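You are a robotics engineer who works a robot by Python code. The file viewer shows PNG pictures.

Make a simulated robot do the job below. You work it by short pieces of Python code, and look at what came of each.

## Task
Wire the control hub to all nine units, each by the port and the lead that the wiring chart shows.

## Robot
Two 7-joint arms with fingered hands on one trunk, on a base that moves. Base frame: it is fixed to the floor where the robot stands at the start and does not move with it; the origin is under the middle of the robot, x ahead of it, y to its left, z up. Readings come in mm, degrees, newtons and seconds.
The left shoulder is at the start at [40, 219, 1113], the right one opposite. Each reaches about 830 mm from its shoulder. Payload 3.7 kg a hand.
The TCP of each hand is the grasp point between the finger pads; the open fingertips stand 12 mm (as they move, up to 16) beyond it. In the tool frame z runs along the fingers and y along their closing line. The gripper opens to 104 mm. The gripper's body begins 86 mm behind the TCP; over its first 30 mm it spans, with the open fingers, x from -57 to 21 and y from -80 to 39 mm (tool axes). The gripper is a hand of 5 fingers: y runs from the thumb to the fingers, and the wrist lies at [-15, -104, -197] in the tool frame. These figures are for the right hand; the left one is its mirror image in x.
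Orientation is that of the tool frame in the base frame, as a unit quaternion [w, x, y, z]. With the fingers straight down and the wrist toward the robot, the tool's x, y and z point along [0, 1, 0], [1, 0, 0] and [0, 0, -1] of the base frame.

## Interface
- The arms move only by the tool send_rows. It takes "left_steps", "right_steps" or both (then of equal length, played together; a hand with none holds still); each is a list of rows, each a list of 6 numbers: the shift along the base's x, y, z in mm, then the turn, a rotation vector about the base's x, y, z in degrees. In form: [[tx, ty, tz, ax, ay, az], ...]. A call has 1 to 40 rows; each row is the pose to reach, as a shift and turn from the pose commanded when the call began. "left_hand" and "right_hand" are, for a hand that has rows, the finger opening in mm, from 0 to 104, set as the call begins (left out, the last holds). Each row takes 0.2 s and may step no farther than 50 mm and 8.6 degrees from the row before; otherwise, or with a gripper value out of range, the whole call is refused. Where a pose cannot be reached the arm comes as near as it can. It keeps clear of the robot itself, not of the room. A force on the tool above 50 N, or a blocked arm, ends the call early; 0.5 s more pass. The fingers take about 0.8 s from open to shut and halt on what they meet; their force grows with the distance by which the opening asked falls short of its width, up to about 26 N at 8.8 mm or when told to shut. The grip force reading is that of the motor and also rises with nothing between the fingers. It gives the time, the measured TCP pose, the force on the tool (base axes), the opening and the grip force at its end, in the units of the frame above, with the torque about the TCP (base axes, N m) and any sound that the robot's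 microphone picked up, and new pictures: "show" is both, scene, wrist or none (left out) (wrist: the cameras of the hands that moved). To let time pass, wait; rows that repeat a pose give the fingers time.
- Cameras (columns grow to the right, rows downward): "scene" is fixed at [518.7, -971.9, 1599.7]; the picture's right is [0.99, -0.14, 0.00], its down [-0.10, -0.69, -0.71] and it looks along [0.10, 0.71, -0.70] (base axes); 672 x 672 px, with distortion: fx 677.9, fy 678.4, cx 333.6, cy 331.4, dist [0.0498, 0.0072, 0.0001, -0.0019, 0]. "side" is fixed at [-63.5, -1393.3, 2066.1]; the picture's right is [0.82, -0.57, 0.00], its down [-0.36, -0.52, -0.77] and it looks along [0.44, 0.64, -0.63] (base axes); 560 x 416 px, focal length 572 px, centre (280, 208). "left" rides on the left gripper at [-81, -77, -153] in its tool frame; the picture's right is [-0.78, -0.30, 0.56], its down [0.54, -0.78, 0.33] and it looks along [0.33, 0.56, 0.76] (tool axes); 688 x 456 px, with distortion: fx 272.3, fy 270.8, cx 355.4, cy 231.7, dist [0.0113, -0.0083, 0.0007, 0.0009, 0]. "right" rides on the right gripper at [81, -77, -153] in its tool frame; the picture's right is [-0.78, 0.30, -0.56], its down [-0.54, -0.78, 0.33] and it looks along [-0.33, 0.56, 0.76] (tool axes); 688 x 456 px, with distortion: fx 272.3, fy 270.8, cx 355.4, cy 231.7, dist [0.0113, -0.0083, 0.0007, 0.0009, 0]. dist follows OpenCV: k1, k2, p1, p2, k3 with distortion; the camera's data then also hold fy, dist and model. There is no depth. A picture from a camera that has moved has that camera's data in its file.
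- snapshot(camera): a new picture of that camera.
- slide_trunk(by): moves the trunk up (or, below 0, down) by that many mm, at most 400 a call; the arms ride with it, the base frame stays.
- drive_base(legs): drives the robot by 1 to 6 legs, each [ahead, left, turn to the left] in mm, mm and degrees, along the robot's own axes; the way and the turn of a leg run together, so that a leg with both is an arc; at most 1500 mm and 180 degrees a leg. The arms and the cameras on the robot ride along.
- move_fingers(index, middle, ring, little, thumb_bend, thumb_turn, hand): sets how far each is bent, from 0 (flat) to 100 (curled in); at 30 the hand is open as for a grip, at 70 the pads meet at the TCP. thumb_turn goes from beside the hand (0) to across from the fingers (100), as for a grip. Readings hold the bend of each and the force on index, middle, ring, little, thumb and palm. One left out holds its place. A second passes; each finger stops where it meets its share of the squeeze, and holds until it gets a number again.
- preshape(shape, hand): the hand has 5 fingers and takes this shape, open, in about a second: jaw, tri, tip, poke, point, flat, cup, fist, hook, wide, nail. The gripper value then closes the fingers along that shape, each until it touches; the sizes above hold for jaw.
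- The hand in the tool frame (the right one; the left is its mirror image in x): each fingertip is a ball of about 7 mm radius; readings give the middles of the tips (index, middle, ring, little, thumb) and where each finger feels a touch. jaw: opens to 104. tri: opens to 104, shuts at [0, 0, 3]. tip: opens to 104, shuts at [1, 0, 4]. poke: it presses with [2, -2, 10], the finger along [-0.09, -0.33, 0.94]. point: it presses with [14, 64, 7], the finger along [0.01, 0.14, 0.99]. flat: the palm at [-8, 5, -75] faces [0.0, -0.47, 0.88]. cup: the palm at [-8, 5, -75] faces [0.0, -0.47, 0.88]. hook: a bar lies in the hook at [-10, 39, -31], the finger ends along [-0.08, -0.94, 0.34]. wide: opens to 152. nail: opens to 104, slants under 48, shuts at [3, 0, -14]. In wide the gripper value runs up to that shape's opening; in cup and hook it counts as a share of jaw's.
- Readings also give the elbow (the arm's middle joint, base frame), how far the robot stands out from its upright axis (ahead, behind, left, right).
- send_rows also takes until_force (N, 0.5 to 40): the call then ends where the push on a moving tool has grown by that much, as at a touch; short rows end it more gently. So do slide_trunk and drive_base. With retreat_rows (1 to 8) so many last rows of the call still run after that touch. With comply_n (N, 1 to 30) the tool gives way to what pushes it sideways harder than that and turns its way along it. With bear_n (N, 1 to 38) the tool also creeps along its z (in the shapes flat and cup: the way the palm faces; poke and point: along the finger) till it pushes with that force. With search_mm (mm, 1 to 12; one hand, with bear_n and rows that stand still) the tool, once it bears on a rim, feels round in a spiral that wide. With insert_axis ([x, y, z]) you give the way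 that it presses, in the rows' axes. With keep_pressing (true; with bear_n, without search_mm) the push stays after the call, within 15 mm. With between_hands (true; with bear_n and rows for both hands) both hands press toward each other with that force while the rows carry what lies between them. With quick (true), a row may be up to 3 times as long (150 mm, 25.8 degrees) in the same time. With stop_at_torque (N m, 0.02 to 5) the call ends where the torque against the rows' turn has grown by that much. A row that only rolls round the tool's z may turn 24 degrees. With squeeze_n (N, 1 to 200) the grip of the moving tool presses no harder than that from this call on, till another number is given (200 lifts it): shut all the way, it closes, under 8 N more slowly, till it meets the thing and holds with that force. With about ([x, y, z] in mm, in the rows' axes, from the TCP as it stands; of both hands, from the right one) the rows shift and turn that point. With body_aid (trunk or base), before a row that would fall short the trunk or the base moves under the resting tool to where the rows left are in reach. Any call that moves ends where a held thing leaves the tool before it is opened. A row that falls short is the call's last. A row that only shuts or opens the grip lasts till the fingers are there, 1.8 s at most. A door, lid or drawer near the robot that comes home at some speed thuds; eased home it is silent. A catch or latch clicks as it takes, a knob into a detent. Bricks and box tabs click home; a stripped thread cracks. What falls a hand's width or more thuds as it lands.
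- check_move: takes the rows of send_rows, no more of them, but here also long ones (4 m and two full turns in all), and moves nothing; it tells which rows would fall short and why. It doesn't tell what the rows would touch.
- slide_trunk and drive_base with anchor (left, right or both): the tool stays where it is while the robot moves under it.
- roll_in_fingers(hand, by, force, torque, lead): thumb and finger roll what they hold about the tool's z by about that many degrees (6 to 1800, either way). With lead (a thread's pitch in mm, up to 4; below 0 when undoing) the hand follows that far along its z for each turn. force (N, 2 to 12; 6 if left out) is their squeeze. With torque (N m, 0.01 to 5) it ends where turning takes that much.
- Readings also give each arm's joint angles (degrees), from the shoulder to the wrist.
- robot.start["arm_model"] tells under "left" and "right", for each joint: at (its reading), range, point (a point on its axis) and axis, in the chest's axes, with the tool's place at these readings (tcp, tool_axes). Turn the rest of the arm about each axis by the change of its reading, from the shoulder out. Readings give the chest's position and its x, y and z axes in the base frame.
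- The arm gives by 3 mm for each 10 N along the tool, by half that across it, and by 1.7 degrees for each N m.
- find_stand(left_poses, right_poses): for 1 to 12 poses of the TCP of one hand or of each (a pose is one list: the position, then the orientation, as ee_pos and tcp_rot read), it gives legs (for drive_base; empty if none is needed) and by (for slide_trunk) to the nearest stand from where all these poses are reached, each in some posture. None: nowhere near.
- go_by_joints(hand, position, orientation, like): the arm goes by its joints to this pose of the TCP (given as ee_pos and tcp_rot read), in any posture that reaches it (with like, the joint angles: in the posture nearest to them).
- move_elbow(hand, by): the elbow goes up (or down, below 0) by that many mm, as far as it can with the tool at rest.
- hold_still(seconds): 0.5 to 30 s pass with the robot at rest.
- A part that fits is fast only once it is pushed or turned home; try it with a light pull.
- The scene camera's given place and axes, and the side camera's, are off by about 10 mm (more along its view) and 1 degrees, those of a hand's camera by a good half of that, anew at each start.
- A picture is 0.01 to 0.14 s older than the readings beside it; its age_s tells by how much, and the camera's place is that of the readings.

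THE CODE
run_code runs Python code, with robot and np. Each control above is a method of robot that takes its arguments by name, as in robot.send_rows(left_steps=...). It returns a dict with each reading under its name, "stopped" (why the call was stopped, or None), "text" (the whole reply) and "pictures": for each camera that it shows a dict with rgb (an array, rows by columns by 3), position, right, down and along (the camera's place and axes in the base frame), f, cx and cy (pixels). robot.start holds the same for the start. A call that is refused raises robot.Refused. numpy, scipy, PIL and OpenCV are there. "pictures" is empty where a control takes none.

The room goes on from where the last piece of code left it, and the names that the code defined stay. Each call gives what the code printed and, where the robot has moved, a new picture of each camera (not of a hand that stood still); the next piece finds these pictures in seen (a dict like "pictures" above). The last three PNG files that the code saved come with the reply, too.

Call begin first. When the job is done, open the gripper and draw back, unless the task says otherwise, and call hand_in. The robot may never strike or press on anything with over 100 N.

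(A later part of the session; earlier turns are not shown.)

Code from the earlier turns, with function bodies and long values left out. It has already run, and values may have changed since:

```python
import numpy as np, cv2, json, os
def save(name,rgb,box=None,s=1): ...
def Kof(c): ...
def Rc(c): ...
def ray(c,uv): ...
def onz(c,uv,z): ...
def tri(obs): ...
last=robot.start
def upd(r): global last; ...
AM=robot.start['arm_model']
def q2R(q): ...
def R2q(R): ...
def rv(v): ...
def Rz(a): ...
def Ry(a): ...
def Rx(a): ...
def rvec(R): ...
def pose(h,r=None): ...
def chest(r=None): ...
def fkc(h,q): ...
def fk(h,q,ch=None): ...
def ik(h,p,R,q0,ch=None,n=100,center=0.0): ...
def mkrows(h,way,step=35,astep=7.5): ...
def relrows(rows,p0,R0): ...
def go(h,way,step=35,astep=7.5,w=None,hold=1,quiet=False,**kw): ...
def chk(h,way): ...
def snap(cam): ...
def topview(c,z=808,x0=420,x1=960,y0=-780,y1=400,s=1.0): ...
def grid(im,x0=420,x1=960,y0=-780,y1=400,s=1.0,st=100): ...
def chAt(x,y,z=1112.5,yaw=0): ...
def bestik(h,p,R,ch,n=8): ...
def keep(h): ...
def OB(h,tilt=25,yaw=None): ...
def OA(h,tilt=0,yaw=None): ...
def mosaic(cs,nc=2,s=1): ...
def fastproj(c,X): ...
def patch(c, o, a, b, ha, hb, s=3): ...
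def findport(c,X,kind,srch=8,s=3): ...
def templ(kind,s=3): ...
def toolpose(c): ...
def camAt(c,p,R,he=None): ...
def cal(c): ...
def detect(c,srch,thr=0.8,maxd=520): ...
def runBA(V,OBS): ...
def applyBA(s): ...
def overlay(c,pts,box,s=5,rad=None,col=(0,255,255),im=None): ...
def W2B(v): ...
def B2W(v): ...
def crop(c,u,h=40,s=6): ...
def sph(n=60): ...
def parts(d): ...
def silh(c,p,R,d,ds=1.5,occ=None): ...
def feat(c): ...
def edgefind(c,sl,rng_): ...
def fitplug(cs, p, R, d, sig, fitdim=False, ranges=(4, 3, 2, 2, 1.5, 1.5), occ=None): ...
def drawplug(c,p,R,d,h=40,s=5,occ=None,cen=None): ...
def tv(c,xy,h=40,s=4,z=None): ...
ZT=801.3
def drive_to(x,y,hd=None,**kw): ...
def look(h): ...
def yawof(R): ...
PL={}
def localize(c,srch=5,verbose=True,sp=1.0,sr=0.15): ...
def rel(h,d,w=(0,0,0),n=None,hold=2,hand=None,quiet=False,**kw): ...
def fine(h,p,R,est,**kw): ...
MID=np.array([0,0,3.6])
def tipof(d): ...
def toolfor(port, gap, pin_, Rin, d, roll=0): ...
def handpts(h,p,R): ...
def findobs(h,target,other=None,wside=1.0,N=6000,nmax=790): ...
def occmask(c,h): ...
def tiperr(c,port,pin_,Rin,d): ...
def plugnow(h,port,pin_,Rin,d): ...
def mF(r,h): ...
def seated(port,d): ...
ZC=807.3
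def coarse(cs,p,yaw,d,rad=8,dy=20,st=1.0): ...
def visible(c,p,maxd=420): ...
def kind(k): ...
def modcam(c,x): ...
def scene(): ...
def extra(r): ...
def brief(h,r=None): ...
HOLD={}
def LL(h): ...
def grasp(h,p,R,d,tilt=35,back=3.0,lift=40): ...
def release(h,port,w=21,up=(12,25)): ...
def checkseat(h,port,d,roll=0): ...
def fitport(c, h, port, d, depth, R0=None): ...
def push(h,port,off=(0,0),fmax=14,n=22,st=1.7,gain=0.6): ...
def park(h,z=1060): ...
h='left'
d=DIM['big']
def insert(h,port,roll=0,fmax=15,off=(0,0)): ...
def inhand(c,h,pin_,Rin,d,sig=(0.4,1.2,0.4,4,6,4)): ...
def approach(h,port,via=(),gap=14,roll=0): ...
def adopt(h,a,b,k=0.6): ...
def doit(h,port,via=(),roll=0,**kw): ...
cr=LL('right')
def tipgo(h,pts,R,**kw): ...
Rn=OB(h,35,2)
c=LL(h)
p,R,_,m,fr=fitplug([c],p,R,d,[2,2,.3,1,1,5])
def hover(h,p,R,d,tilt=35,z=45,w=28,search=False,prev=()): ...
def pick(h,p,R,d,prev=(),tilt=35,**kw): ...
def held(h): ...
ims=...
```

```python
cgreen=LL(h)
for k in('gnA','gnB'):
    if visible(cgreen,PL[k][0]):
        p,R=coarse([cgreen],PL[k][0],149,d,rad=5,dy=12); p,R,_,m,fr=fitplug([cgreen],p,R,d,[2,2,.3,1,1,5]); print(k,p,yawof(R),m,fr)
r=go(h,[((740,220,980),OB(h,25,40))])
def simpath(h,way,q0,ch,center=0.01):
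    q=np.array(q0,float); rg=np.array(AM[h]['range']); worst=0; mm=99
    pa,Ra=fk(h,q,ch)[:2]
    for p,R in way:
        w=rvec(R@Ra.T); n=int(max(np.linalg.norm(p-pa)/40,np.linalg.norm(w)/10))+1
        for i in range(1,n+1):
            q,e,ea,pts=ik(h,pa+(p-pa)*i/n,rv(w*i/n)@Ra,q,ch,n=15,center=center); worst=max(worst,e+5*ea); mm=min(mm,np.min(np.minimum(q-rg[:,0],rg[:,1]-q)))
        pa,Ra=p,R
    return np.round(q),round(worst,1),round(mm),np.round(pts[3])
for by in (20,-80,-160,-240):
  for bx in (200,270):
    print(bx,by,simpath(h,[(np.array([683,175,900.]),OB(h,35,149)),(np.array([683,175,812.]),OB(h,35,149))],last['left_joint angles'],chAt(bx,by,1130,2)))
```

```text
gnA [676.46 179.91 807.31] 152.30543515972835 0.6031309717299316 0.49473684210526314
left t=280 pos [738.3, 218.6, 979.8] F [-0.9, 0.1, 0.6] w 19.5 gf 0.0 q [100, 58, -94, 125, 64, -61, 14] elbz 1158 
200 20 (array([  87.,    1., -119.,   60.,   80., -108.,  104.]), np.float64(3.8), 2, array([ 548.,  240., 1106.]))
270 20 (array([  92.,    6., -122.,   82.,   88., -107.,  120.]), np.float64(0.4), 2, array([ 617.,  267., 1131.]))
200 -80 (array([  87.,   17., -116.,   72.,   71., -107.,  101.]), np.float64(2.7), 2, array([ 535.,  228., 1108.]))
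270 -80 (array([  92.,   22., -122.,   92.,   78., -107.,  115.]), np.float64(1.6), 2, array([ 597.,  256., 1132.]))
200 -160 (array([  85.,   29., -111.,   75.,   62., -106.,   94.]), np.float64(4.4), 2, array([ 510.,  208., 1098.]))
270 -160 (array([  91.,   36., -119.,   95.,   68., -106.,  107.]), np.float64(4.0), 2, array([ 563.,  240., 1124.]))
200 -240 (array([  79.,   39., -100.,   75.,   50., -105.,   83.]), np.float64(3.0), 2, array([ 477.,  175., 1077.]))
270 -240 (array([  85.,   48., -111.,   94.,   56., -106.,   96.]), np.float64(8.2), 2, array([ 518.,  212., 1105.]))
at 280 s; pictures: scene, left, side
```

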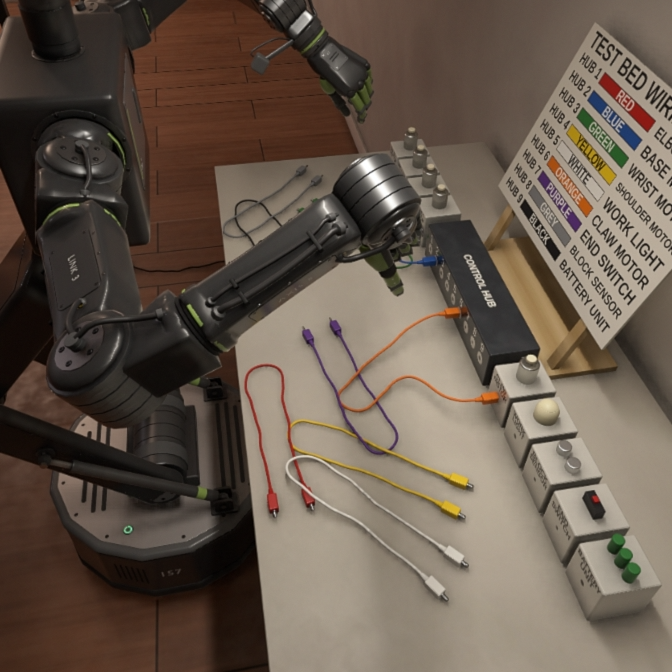

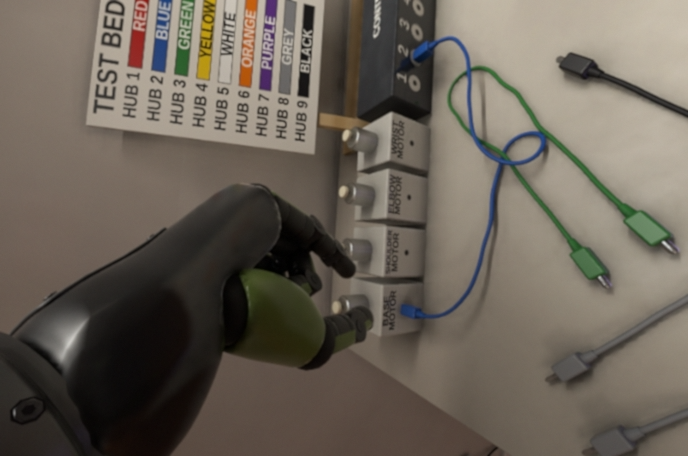

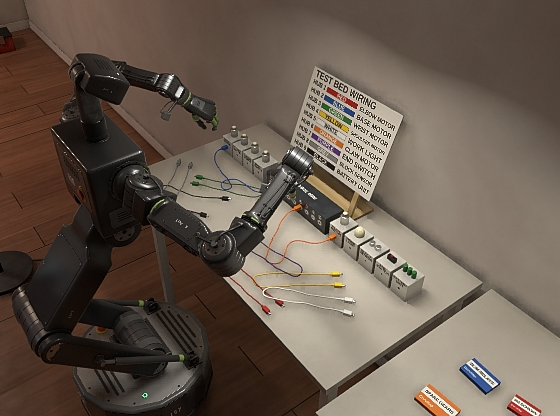

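```python
c=LL(h); ims=[]
for k,u in(('gnA',(590,263)),('gnB',(648,228))):
    p,R=coarse([c],onz(c,u,ZC+1)-[0,0,1],149,d,rad=6,dy=12); p,R,_,m,fr=fitplug([c],p,R,d,[2,2,.3,1,1,5]); print(k,p,yawof(R),m,fr); PL[k]=(p,R); ims.append(drawplug(c,p,R,d,42,5))
cgreen=c
save('a.png',np.hstack(ims))
p,R=PL['gnA']; Rg=OB(h,35,yawof(R))
chk(h,[(p+[10,0,130],OB(h,30,100)),(p+[0,0,90],Rg),(p+[0,0,5],Rg)]);
```

```text
gnA [666.25 189.92 807.26] 128.10058645890422 0.2966741722546909 0.7692307692307693
gnB [635.43 161.87 807.31] 131.03706777422127 0.3360339693877377 0.8411214953271028
every row is in reach
left fingertips at the last pose, as now bent (base frame): [[679.0, 203.0, 808.0], [675.0, 171.0, 856.0], [666.0, 177.0, 871.0], [662.0, 181.0, 884.0], [650.0, 180.0, 809.0]]
at 280 s; pictures: scene, side, a.png
```

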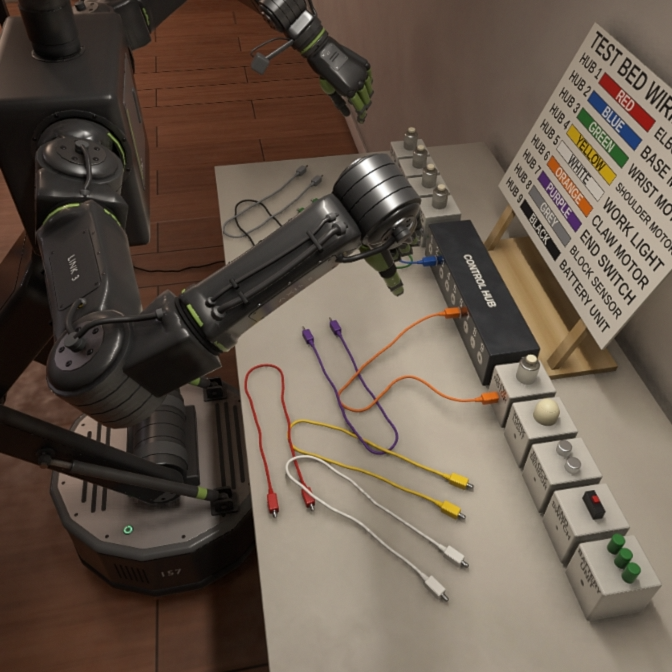

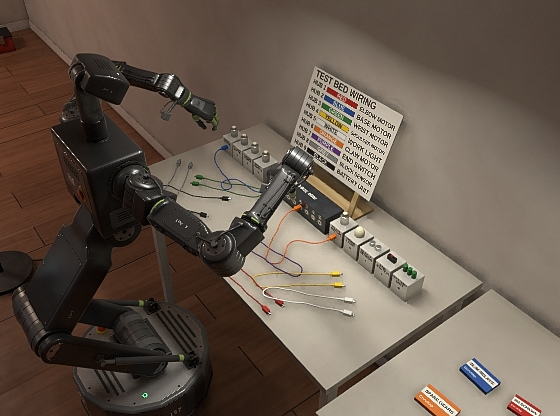

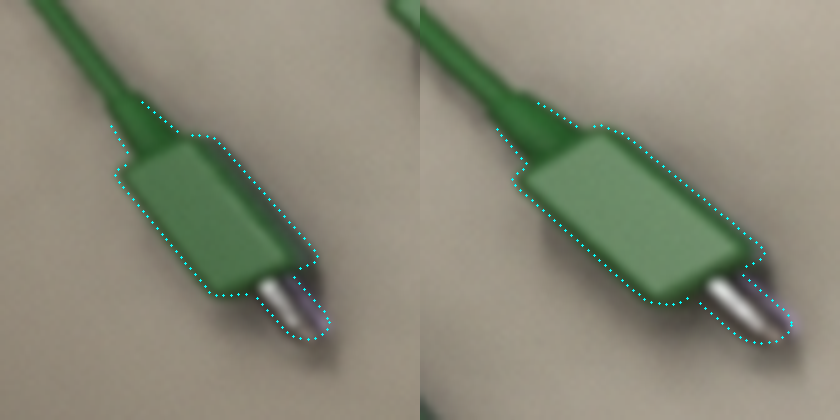

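```python
p,R=PL['gnB']; Rg=OB(h,35,yawof(R))
way=[(p+[30,0,130],OB(h,30,100)),(p+[0,0,90],Rg)]
rr=chk(h,way+[(p+[0,0,5],Rg)])
if 'every row' in rr['text']:
    go(h,way)
    ims=pick(h,p,R,d,[cgreen])
    if held(h): ims+=doit(h,'h3',[((670,140,920),OB(h,35,90)),((730,-20,940),OB(h,35,25)),((750,-110,910),OB(h,35,2))],w=17)
    save('a.png',mosaic(ims,3))
```

```text
every row is in reach
left fingertips at the last pose, as now bent (base frame): [[647.0, 175.0, 808.0], [645.0, 144.0, 856.0], [636.0, 149.0, 871.0], [632.0, 153.0, 884.0], [620.0, 152.0, 809.0]]
left t=283 pos [633.3, 161.7, 898.0] F [0.5, -0.3, 0.8] w 19.5 gf 0.0 q [108, 6, -120, 107, 92, -107, 121] elbz 1218 
left t=284 pos [640.6, 159.1, 852.3] F [-0.3, 0.0, -0.4] w 25.3 gf 0.1 q [102, 4, -123, 103, 88, -105, 122] elbz 1184 
hover fit [635.35 162.03 807.49] 130.4 0.26 0.85
   >> stopped in row 7 (left hand): the force on the tool changed by as much as was asked; the commanded pose now lies on the row's line, as far along as the tool got
at grasp, off by [ 2.05 -0.44 -0.31]
prior in hand [ 0.02 -0.7   5.26] w 8.4 [10.1, 0.0, 0.0, 0.0, 8.9, 0.0]
left t=292 pos [637.5, 158.9, 851.5] F [-0.5, 1.0, 0.2] w 8.5 gf 8.5 q [102, 4, -123, 104, 88, -105, 123] elbz 1185 
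inhand shift [-0.2  -0.52 -0.36] turn [ 0.6  -2.11  1.35] fit 0.21 0.95
left t=298 pos [809.5, -92.6, 841.9] F [0.0, 0.7, 0.2] w 7.6 gf 8.6 q [96, 3, -119, 84, 48, -24, 16] elbz 1148 
inhand shift [-0.6   0.02 -0.67] turn [ 0.75 -4.36  2.81] fit 0.26 0.89
   >> heard: snap
[[ -1.7   0.4   1.8   2.1   3.5   4.4   5.3   6.1   6.4   9.4  10.3  10.6]
 [  0.4  -0.1   0.3   0.5   0.1  -0.4  -0.6  -1.1  -1.    0.2   0.2   0.2]
 [  0.4  -0.9  -0.8  -0.2  -0.    0.7   0.4  -0.1   0.2  -0.   -0.2  -0.2]
 [ -0.2  -0.9  -2.1  -2.6  -4.4  -5.2  -7.3 -10.6 -10.8  -9.8  -9.8 -12.6]
 [ -0.1   0.9   1.1   1.4   1.5   1.4   1.3   2.4   2.6   1.8   2.2   2.6]
 [ -0.    0.1   0.5  -0.1   0.3  -0.1   0.5   0.9   0.7   0.2  -1.3  -1. ]]
snap
opened [-0.75 -0.06  0.22] [0.0, 0.0, 0.0, 0.1, 0.6, 0.1]
left t=316 pos [796.3, -90.2, 893.1] F [-0.1, -0.9, -0.4] w 15.0 gf 0.1 q [100, 7, -113, 89, 65, -27, 1] elbz 1175 
seat h3 [-1.44  0.18  0.02] [ 8.78 -0.11 -0.26] 0.45 0.78
at 317 s; pictures: scene, left, side, a.png
```

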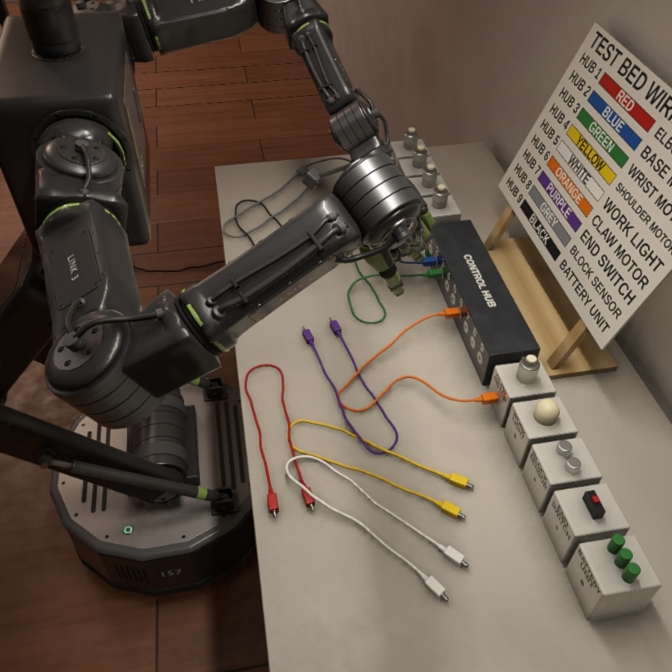

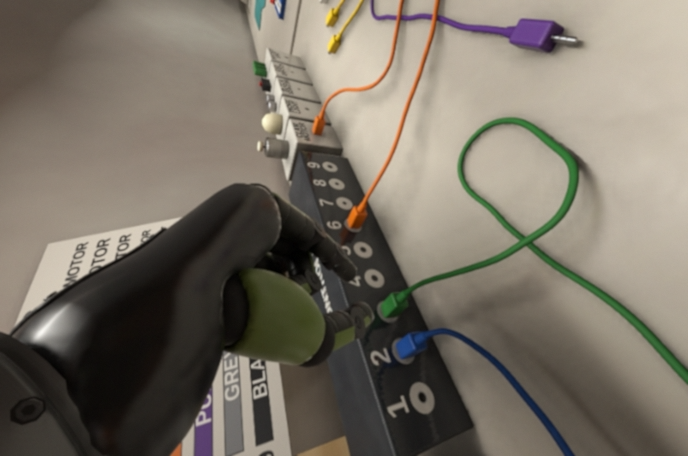

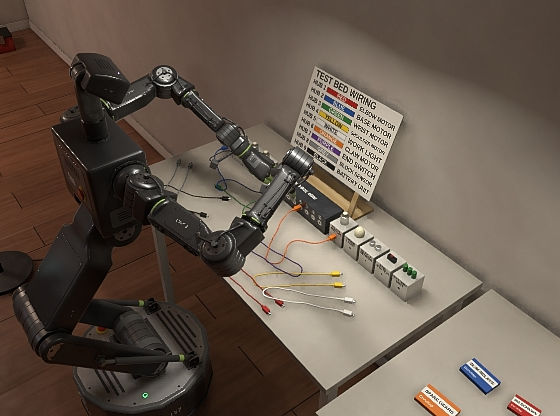

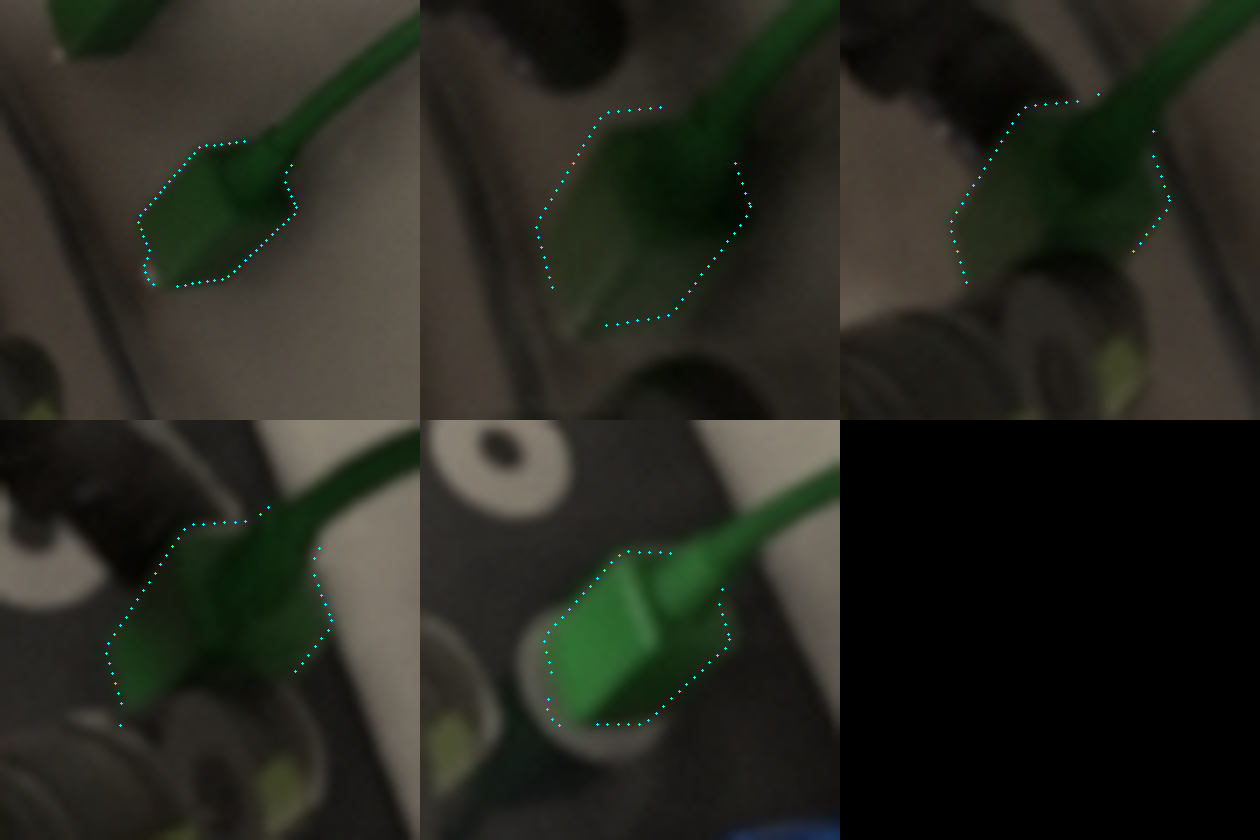

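```python
r=go(h,[((760,-40,950),OB(h,30,15)),((720,150,970),OB(h,25,50))],w=28,hold=3)
c=LL(h); cgreen=c
save('a.png',grid(topview(c,ZT+4,520,880,-150,350,1.8),520,880,-150,350,1.8,50))
```

```text
left t=319 pos [718.6, 150.9, 967.7] F [-0.6, -0.4, 0.9] w 26.2 gf 0.0 q [112, 41, -108, 128, 56, -67, 47] elbz 1217
at 319 s; pictures: scene, left, side, a.png
```

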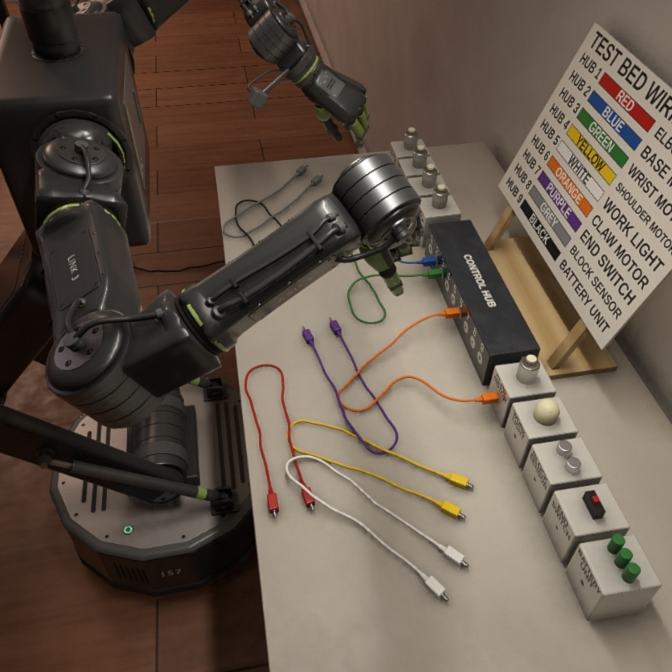

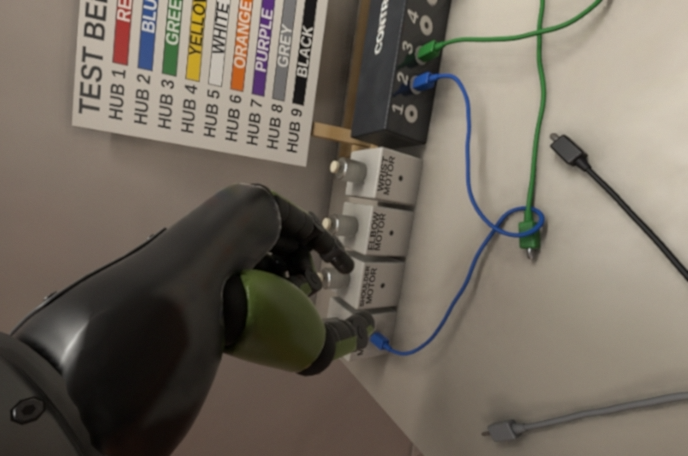

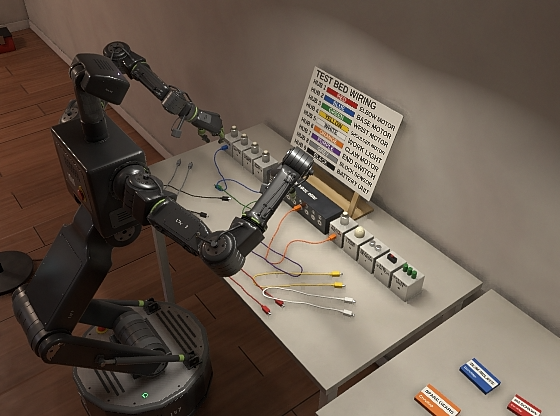

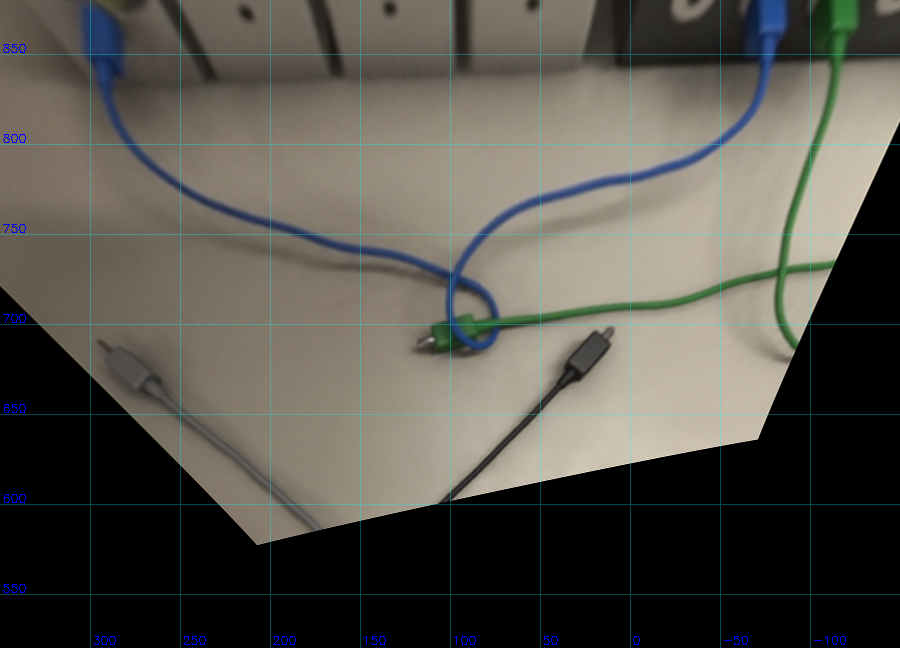

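```python
Rc_=OB(h,20,97)
r=go(h,[((700,60,930),Rc_)],w=18)
r=tipgo(h,[(703,52,850)],Rc_,hold=3)
c2=LL(h)
save('a.png',np.hstack([grid(topview(k,ZT+3,650,780,-10,140,4),650,780,-10,140,4,20) for k in(cgreen,c2)]))
```

```text
left t=321 pos [700.4, 60.9, 931.5] F [0.6, 0.0, -0.1] w 17.1 gf 0.0 q [104, 7, -104, 108, 67, -100, 97] elbz 1196 
left t=322 pos [704.0, 49.5, 856.0] F [-0.3, -0.3, -0.1] w 17.1 gf 0.2 q [97, 4, -111, 104, 60, -96, 102] elbz 1152
at 323 s; pictures: scene, left, side, a.png
```

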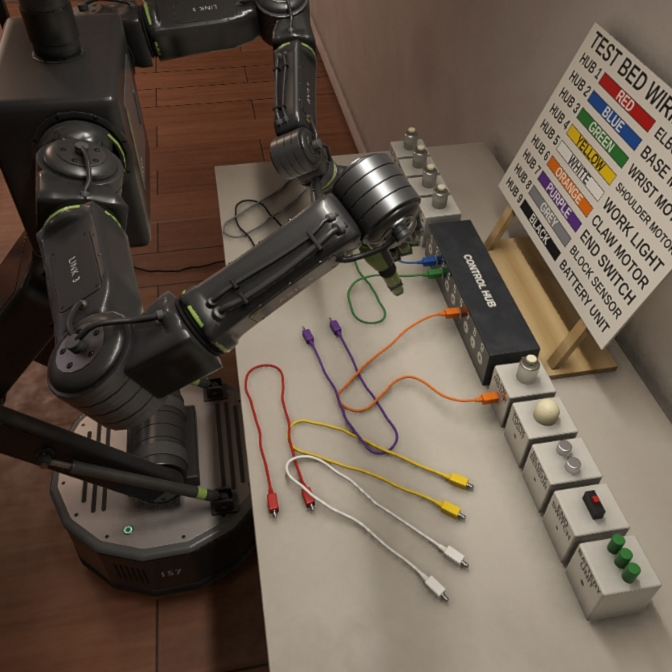

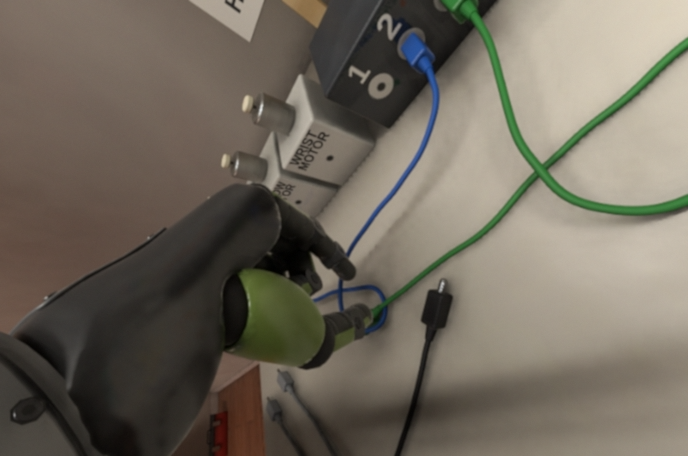

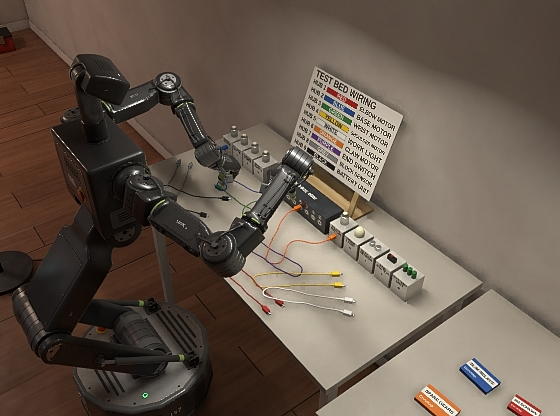

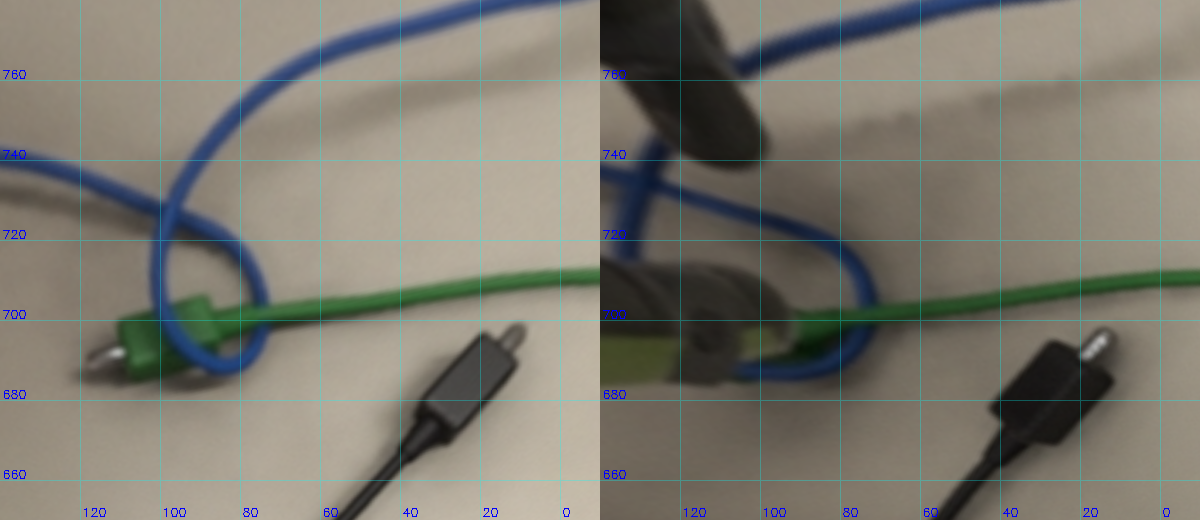

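```python
def pinchcord(h,xy,R,sq=8):
    Tg=np.array([xy[0],xy[1],ZT+7.8])-R@MID
    c=LL(h); fine(h,Tg+[0,0,12],R,c['tool'],quiet=True)
    c=LL(h); fine(h,Tg+[0,0,-4],R,c['tool'],n=12,hold=1,until_force=2.0,quiet=True)
    c=LL(h); print('off',c['tool'][0]-Tg)
    r=rel(h,[0,0,0],n=1,hold=4,hand=0,squeeze_n=sq); print(r[h+'_finger forces'])
pinchcord(h,(703.5,53),Rc_)
r=rel(h,[0,-4,18],n=4); print(r[h+'_finger forces'])
c2=LL(h); save('a.png',c2['rgb'],(260,200,460,380),4)
```

```text
>> stopped in row 10 (left hand): the force on the tool changed by as much as was asked; the commanded pose now lies on the row's line, as far along as the tool got
off [1.14 0.69 0.49]
left t=327 pos [704.7, 52.8, 812.7] F [-0.1, -1.5, 0.9] w 0.1 gf 4.6 q [92, 3, -114, 102, 55, -94, 103] elbz 1126 
[0.9, 0.0, 0.0, 0.0, 0.0, 0.0]
left t=329 pos [705.2, 48.2, 830.1] F [-0.5, -1.3, -0.8] w 0.1 gf 8.1 q [93, 3, -112, 102, 57, -95, 102] elbz 1136 
[0.0, 0.0, 0.1, 0.1, 0.0, 0.0]
at 329 s; pictures: scene, left, side, a.png
```

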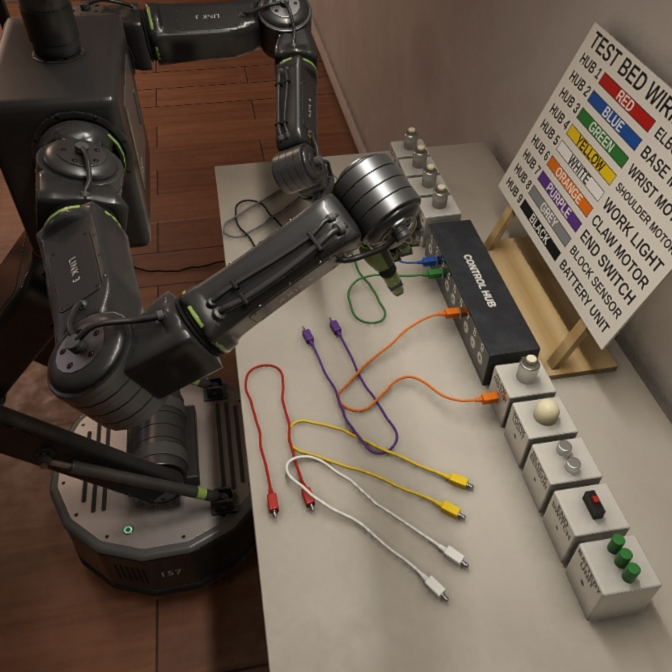

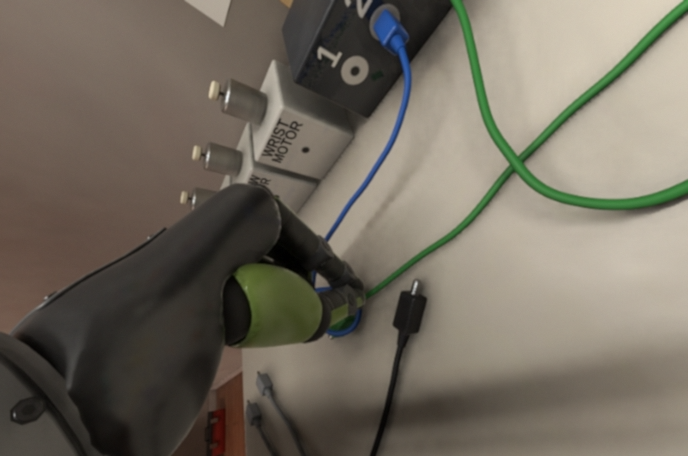

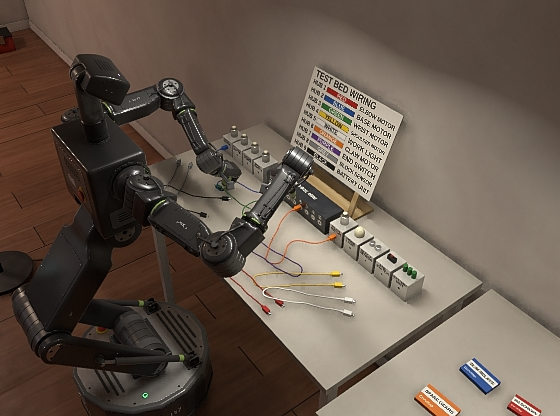

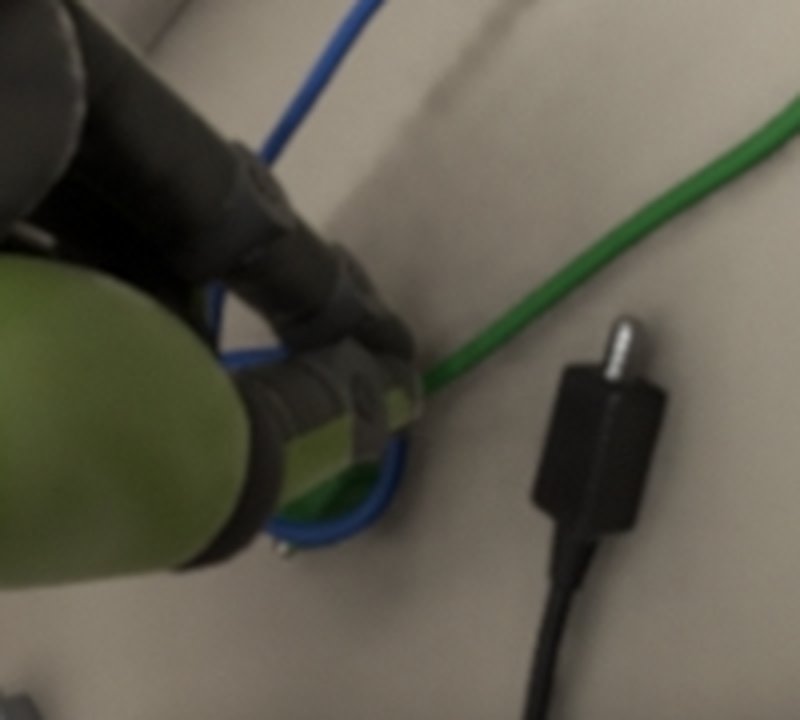

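```python
p,R=coarse([cgreen],np.array([694,98,ZC]),105,d,rad=4,dy=8); p,R,_,m,fr=fitplug([cgreen],p,R,d,[2,2,.3,1,1,5]); print(p,yawof(R),m,fr)
im0=drawplug(cgreen,p,R,d,30,7)
r=rel(h,[0,0,45],n=3,hand=26,hold=0,quiet=True)
Rv=OB(h,3,yawof(R)); ax=R[:,0]
r=tipgo(h,[(p+ax*42+[0,0,60])],Rv)
r=tipgo(h,[(p+ax*42+[0,0,14])],Rv,hold=3)
c=LL(h); G=p+ax*38; G[2]=ZT+10; fine(h,G-Rv@MID,Rv,c['tool'],n=3,until_force=3)
c=LL(h); G=p+ax*3.5; G[2]=ZT+9.5; fine(h,G-Rv@MID,Rv,c['tool'],n=8,until_force=3)
c=LL(h); save('a.png',np.hstack([im0,drawplug(c,p,R,d,42,5)]))
```

```text
[693.61  97.76 807.31] 106.33263508269894 0.18220100094360456 0.8108108108108109
left t=333 pos [685.4, 135.4, 869.7] F [-0.1, 0.1, -0.1] w 22.7 gf 0.0 q [97, 29, -109, 126, 52, -91, 114] elbz 1154 
left t=334 pos [681.0, 138.2, 826.5] F [-0.4, -0.5, 0.0] w 22.7 gf 0.0 q [91, 28, -113, 124, 45, -89, 116] elbz 1128 
left t=336 pos [681.4, 135.0, 813.7] F [-0.3, 0.0, 0.0] w 22.7 gf 0.0 q [90, 28, -114, 123, 43, -88, 116] elbz 1116 
left t=338 pos [692.4, 101.5, 813.1] F [-0.6, 0.5, 0.6] w 22.7 gf 0.1 q [89, 21, -112, 117, 46, -90, 117] elbz 1110
at 338 s; pictures: scene, left, side, a.png
```

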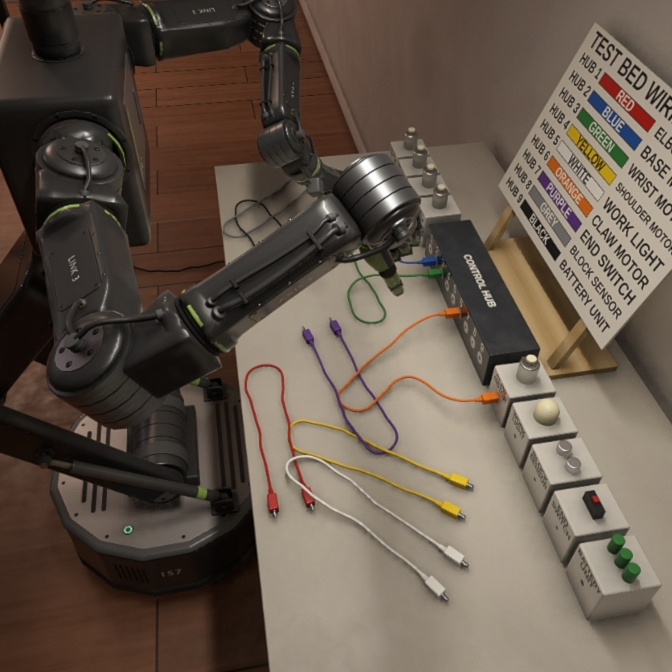

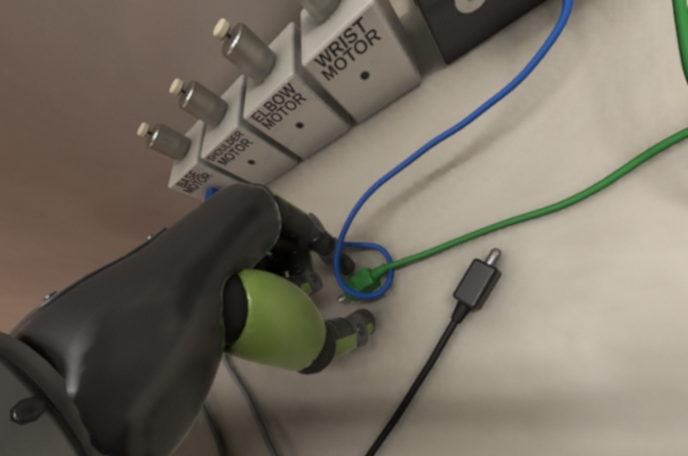

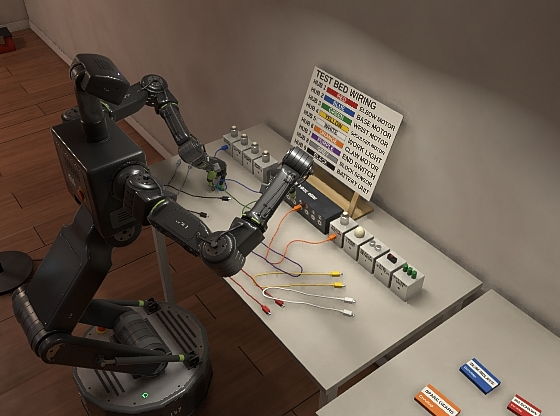

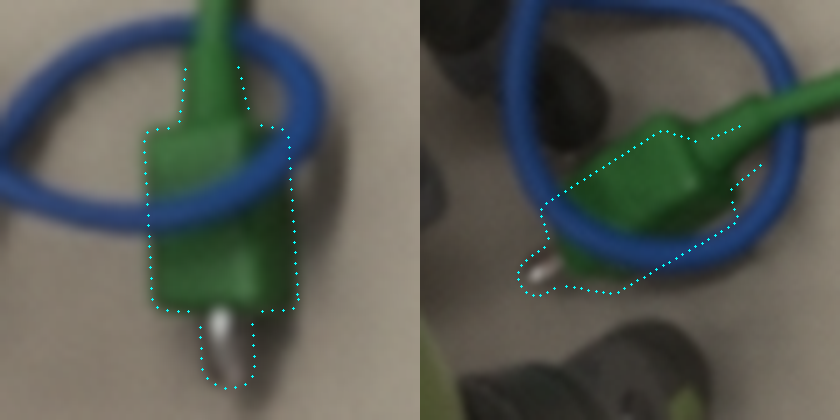

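```python
r=rel(h,[0,0,-1],n=1,hold=1,quiet=True)
r=rel(h,[0,0,0],n=1,hold=4,hand=0,squeeze_n=6); print(r[h+'_finger forces'])
if 5<r[h+'_width']<14:
    r=rel(h,ax*30+[0,0,4],n=5,until_force=3)
    r=rel(h,ax*60+[0,0,4],n=8,until_force=3)
c=LL(h); save('a.png',c['rgb'],(260,150,560,380),3)
```

```text
left t=340 pos [691.9, 101.8, 814.0] F [0.5, -0.2, 2.6] w 0.0 gf 6.0 q [89, 21, -112, 117, 46, -90, 117] elbz 1110 
[9.1, 0.0, 0.0, 0.0, 8.4, 0.0]
at 340 s; pictures: scene, left, side, a.png
```

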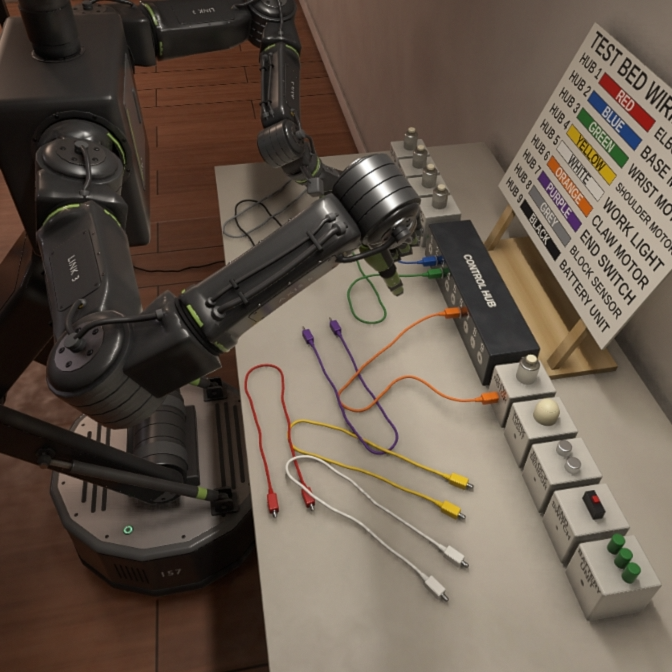

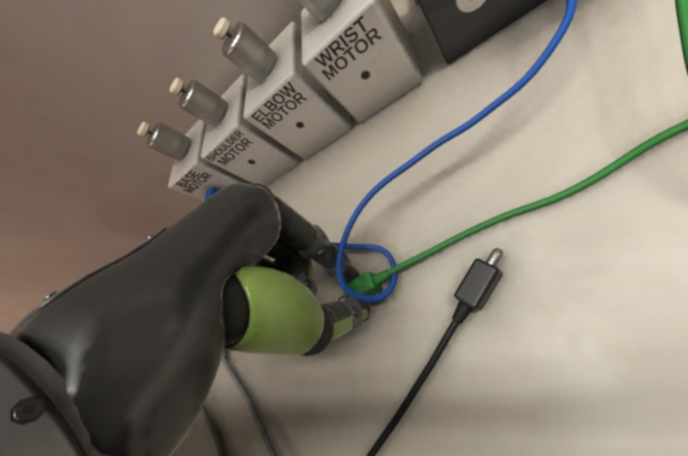

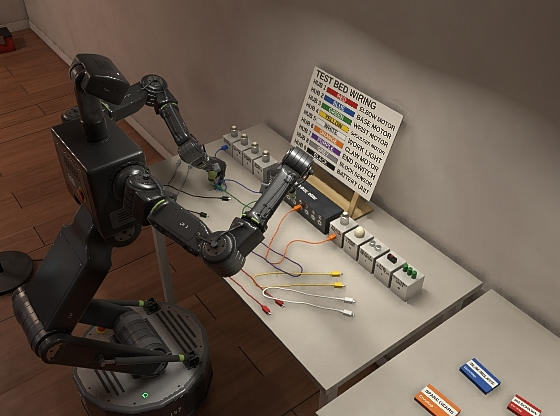

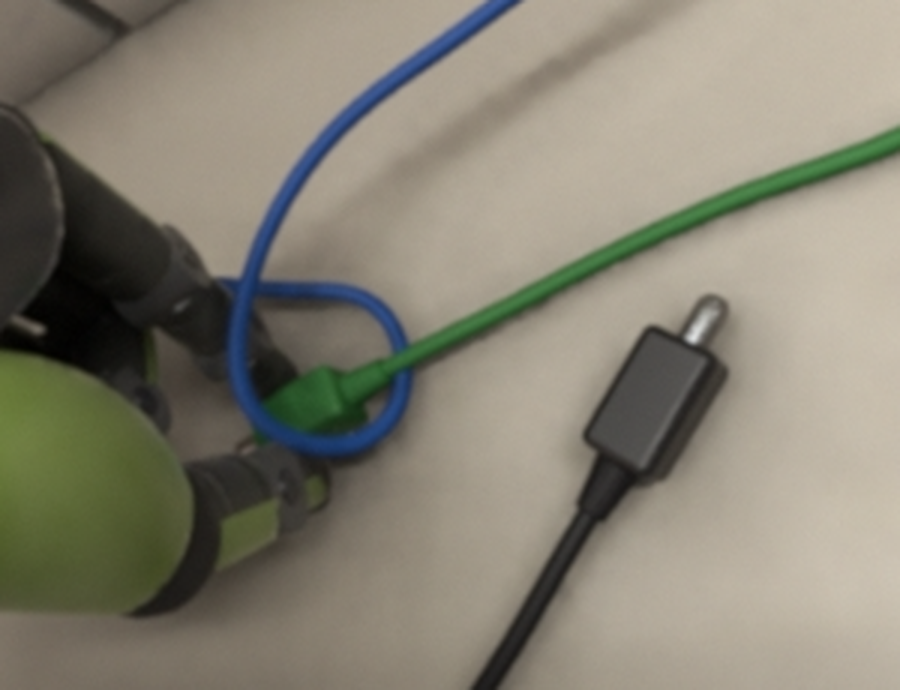

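```python
print(last[h+'_fingertips'],[l for l in last['text'].split('\n') if 'touch' in l],last[h+'_bend'])
r=rel(h,ax*12+[0,0,3],n=4); print(r[h+'_finger forces'],r[h+'_fingertips'])
c=LL(h); save('a.png',c['rgb'],(280,200,460,350),5)
```

```text
[[-1.1, 11.0, 4.4], [8.3, -4.1, -55.3], [24.4, -6.2, -62.7], [36.5, -7.0, -68.7], [0.2, -11.4, 4.7]] ['left_touch: [[-0.3, 6.8, 6.4], -, -, -, [-0.1, -5.8, 3.6]]'] [64.0, 99.0, 100.0, 100.0, 69.0, 100.0]
left t=342 pos [689.3, 115.0, 815.6] F [-0.6, 0.0, -0.3] w 0.0 gf 6.5 q [89, 24, -112, 119, 45, -90, 117] elbz 1114 
[8.2, 0.0, 0.0, 0.1, 8.2, 0.1] [[-1.1, 11.0, 4.4], [7.9, -3.3, -58.2], [25.2, -4.2, -65.8], [36.4, -4.6, -71.1], [0.2, -11.4, 4.7]]
at 342 s; pictures: scene, left, side, a.png
```

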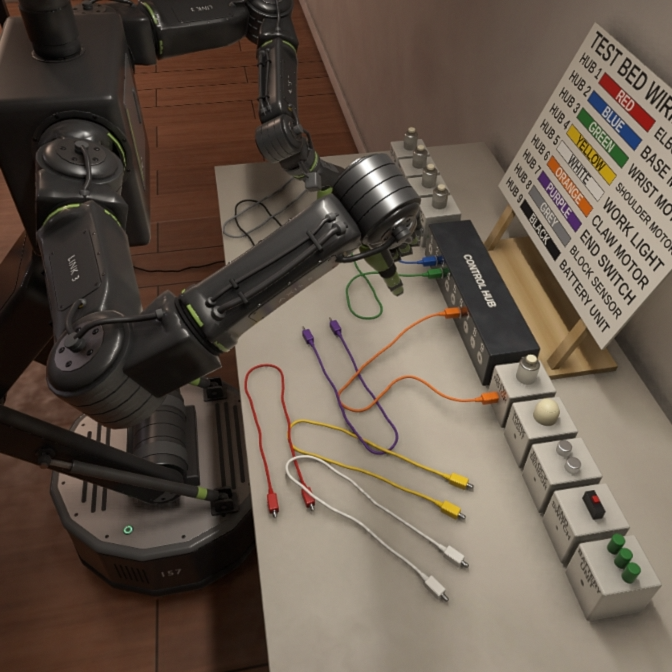

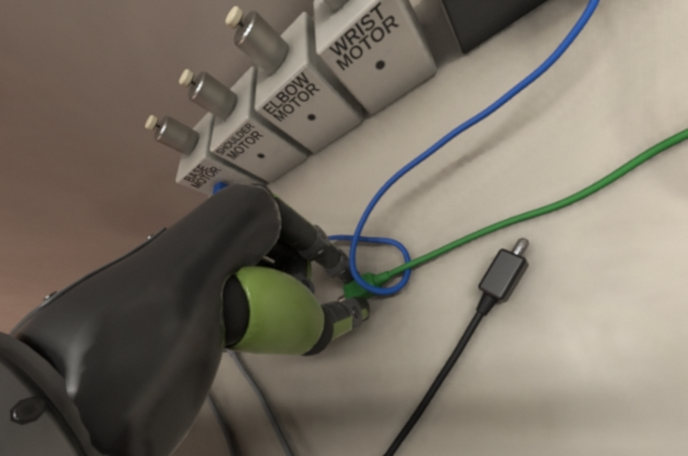

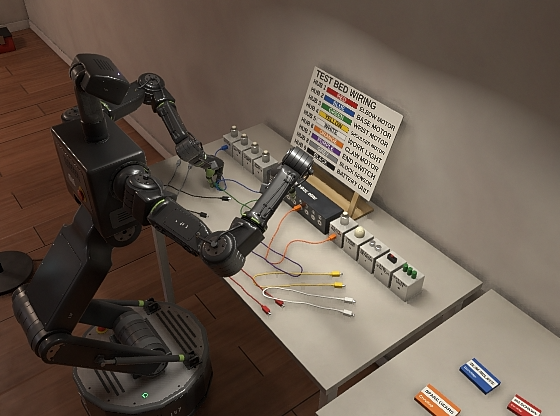

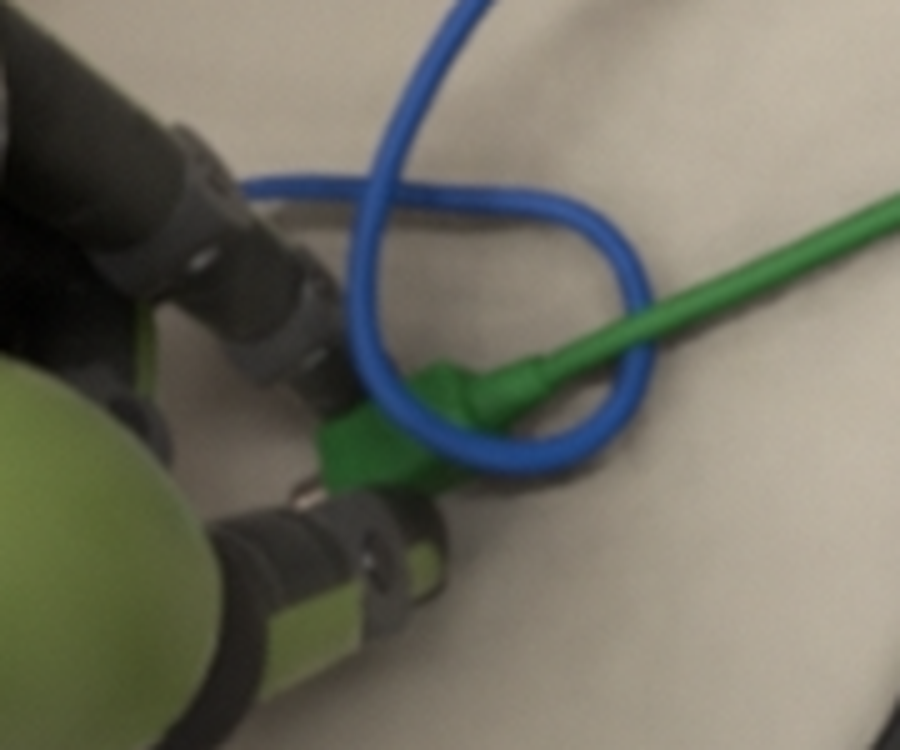

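```python
def held(h):
    f=last[h+'_finger forces']; t=np.array(last[h+'_fingertips'])
    return h in HOLD and f[0]>3 and f[4]>3 and 19<t[0,1]-t[4,1]<30
r=rel(h,ax*78+[0,0,2],n=10,until_force=3)
r=rel(h,[0,0,-10],n=8,until_force=1.5,hold=1)
r=rel(h,[0,0,0],n=1,hold=2,hand=28,quiet=True)
p0=pose(h)[0]
r=rel(h,[0,0,50],n=3,quiet=True)
r=go(h,[(p0+[15,-5,95],OB(h,30,90))],hold=3)
c=LL(h); p,R=coarse([c],np.array([p0[0]+1,p0[1]-4,ZC]),105,d,rad=8,dy=20); p,R,_,m,fr=fitplug([c],p,R,d,[2,2,.3,1,1,5]); print(p,yawof(R),m,fr)
save('a.png',drawplug(c,p,R,d,42,5))
```

```text
left t=346 pos [666.4, 189.1, 816.5] F [-0.3, -0.6, -0.5] w 0.0 gf 6.4 q [92, 38, -117, 130, 40, -86, 115] elbz 1123 
   >> stopped in row 6 (left hand): the force on the tool changed by as much as was asked; the commanded pose now lies on the row's line, as far along as the tool got
left t=347 pos [667.5, 188.3, 814.2] F [0.9, -0.5, 1.3] w 0.0 gf 6.2 q [92, 38, -117, 129, 40, -86, 115] elbz 1120 STOPPED
left t=352 pos [680.6, 185.4, 909.2] F [-1.2, -0.1, 0.2] w 27.0 gf 0.0 q [107, 25, -114, 127, 58, -99, 89] elbz 1199 
[668.92 181.8  807.33] 103.7545071804459 0.19821776242001404 0.9411764705882353
at 352 s; pictures: scene, left, side, a.png
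```

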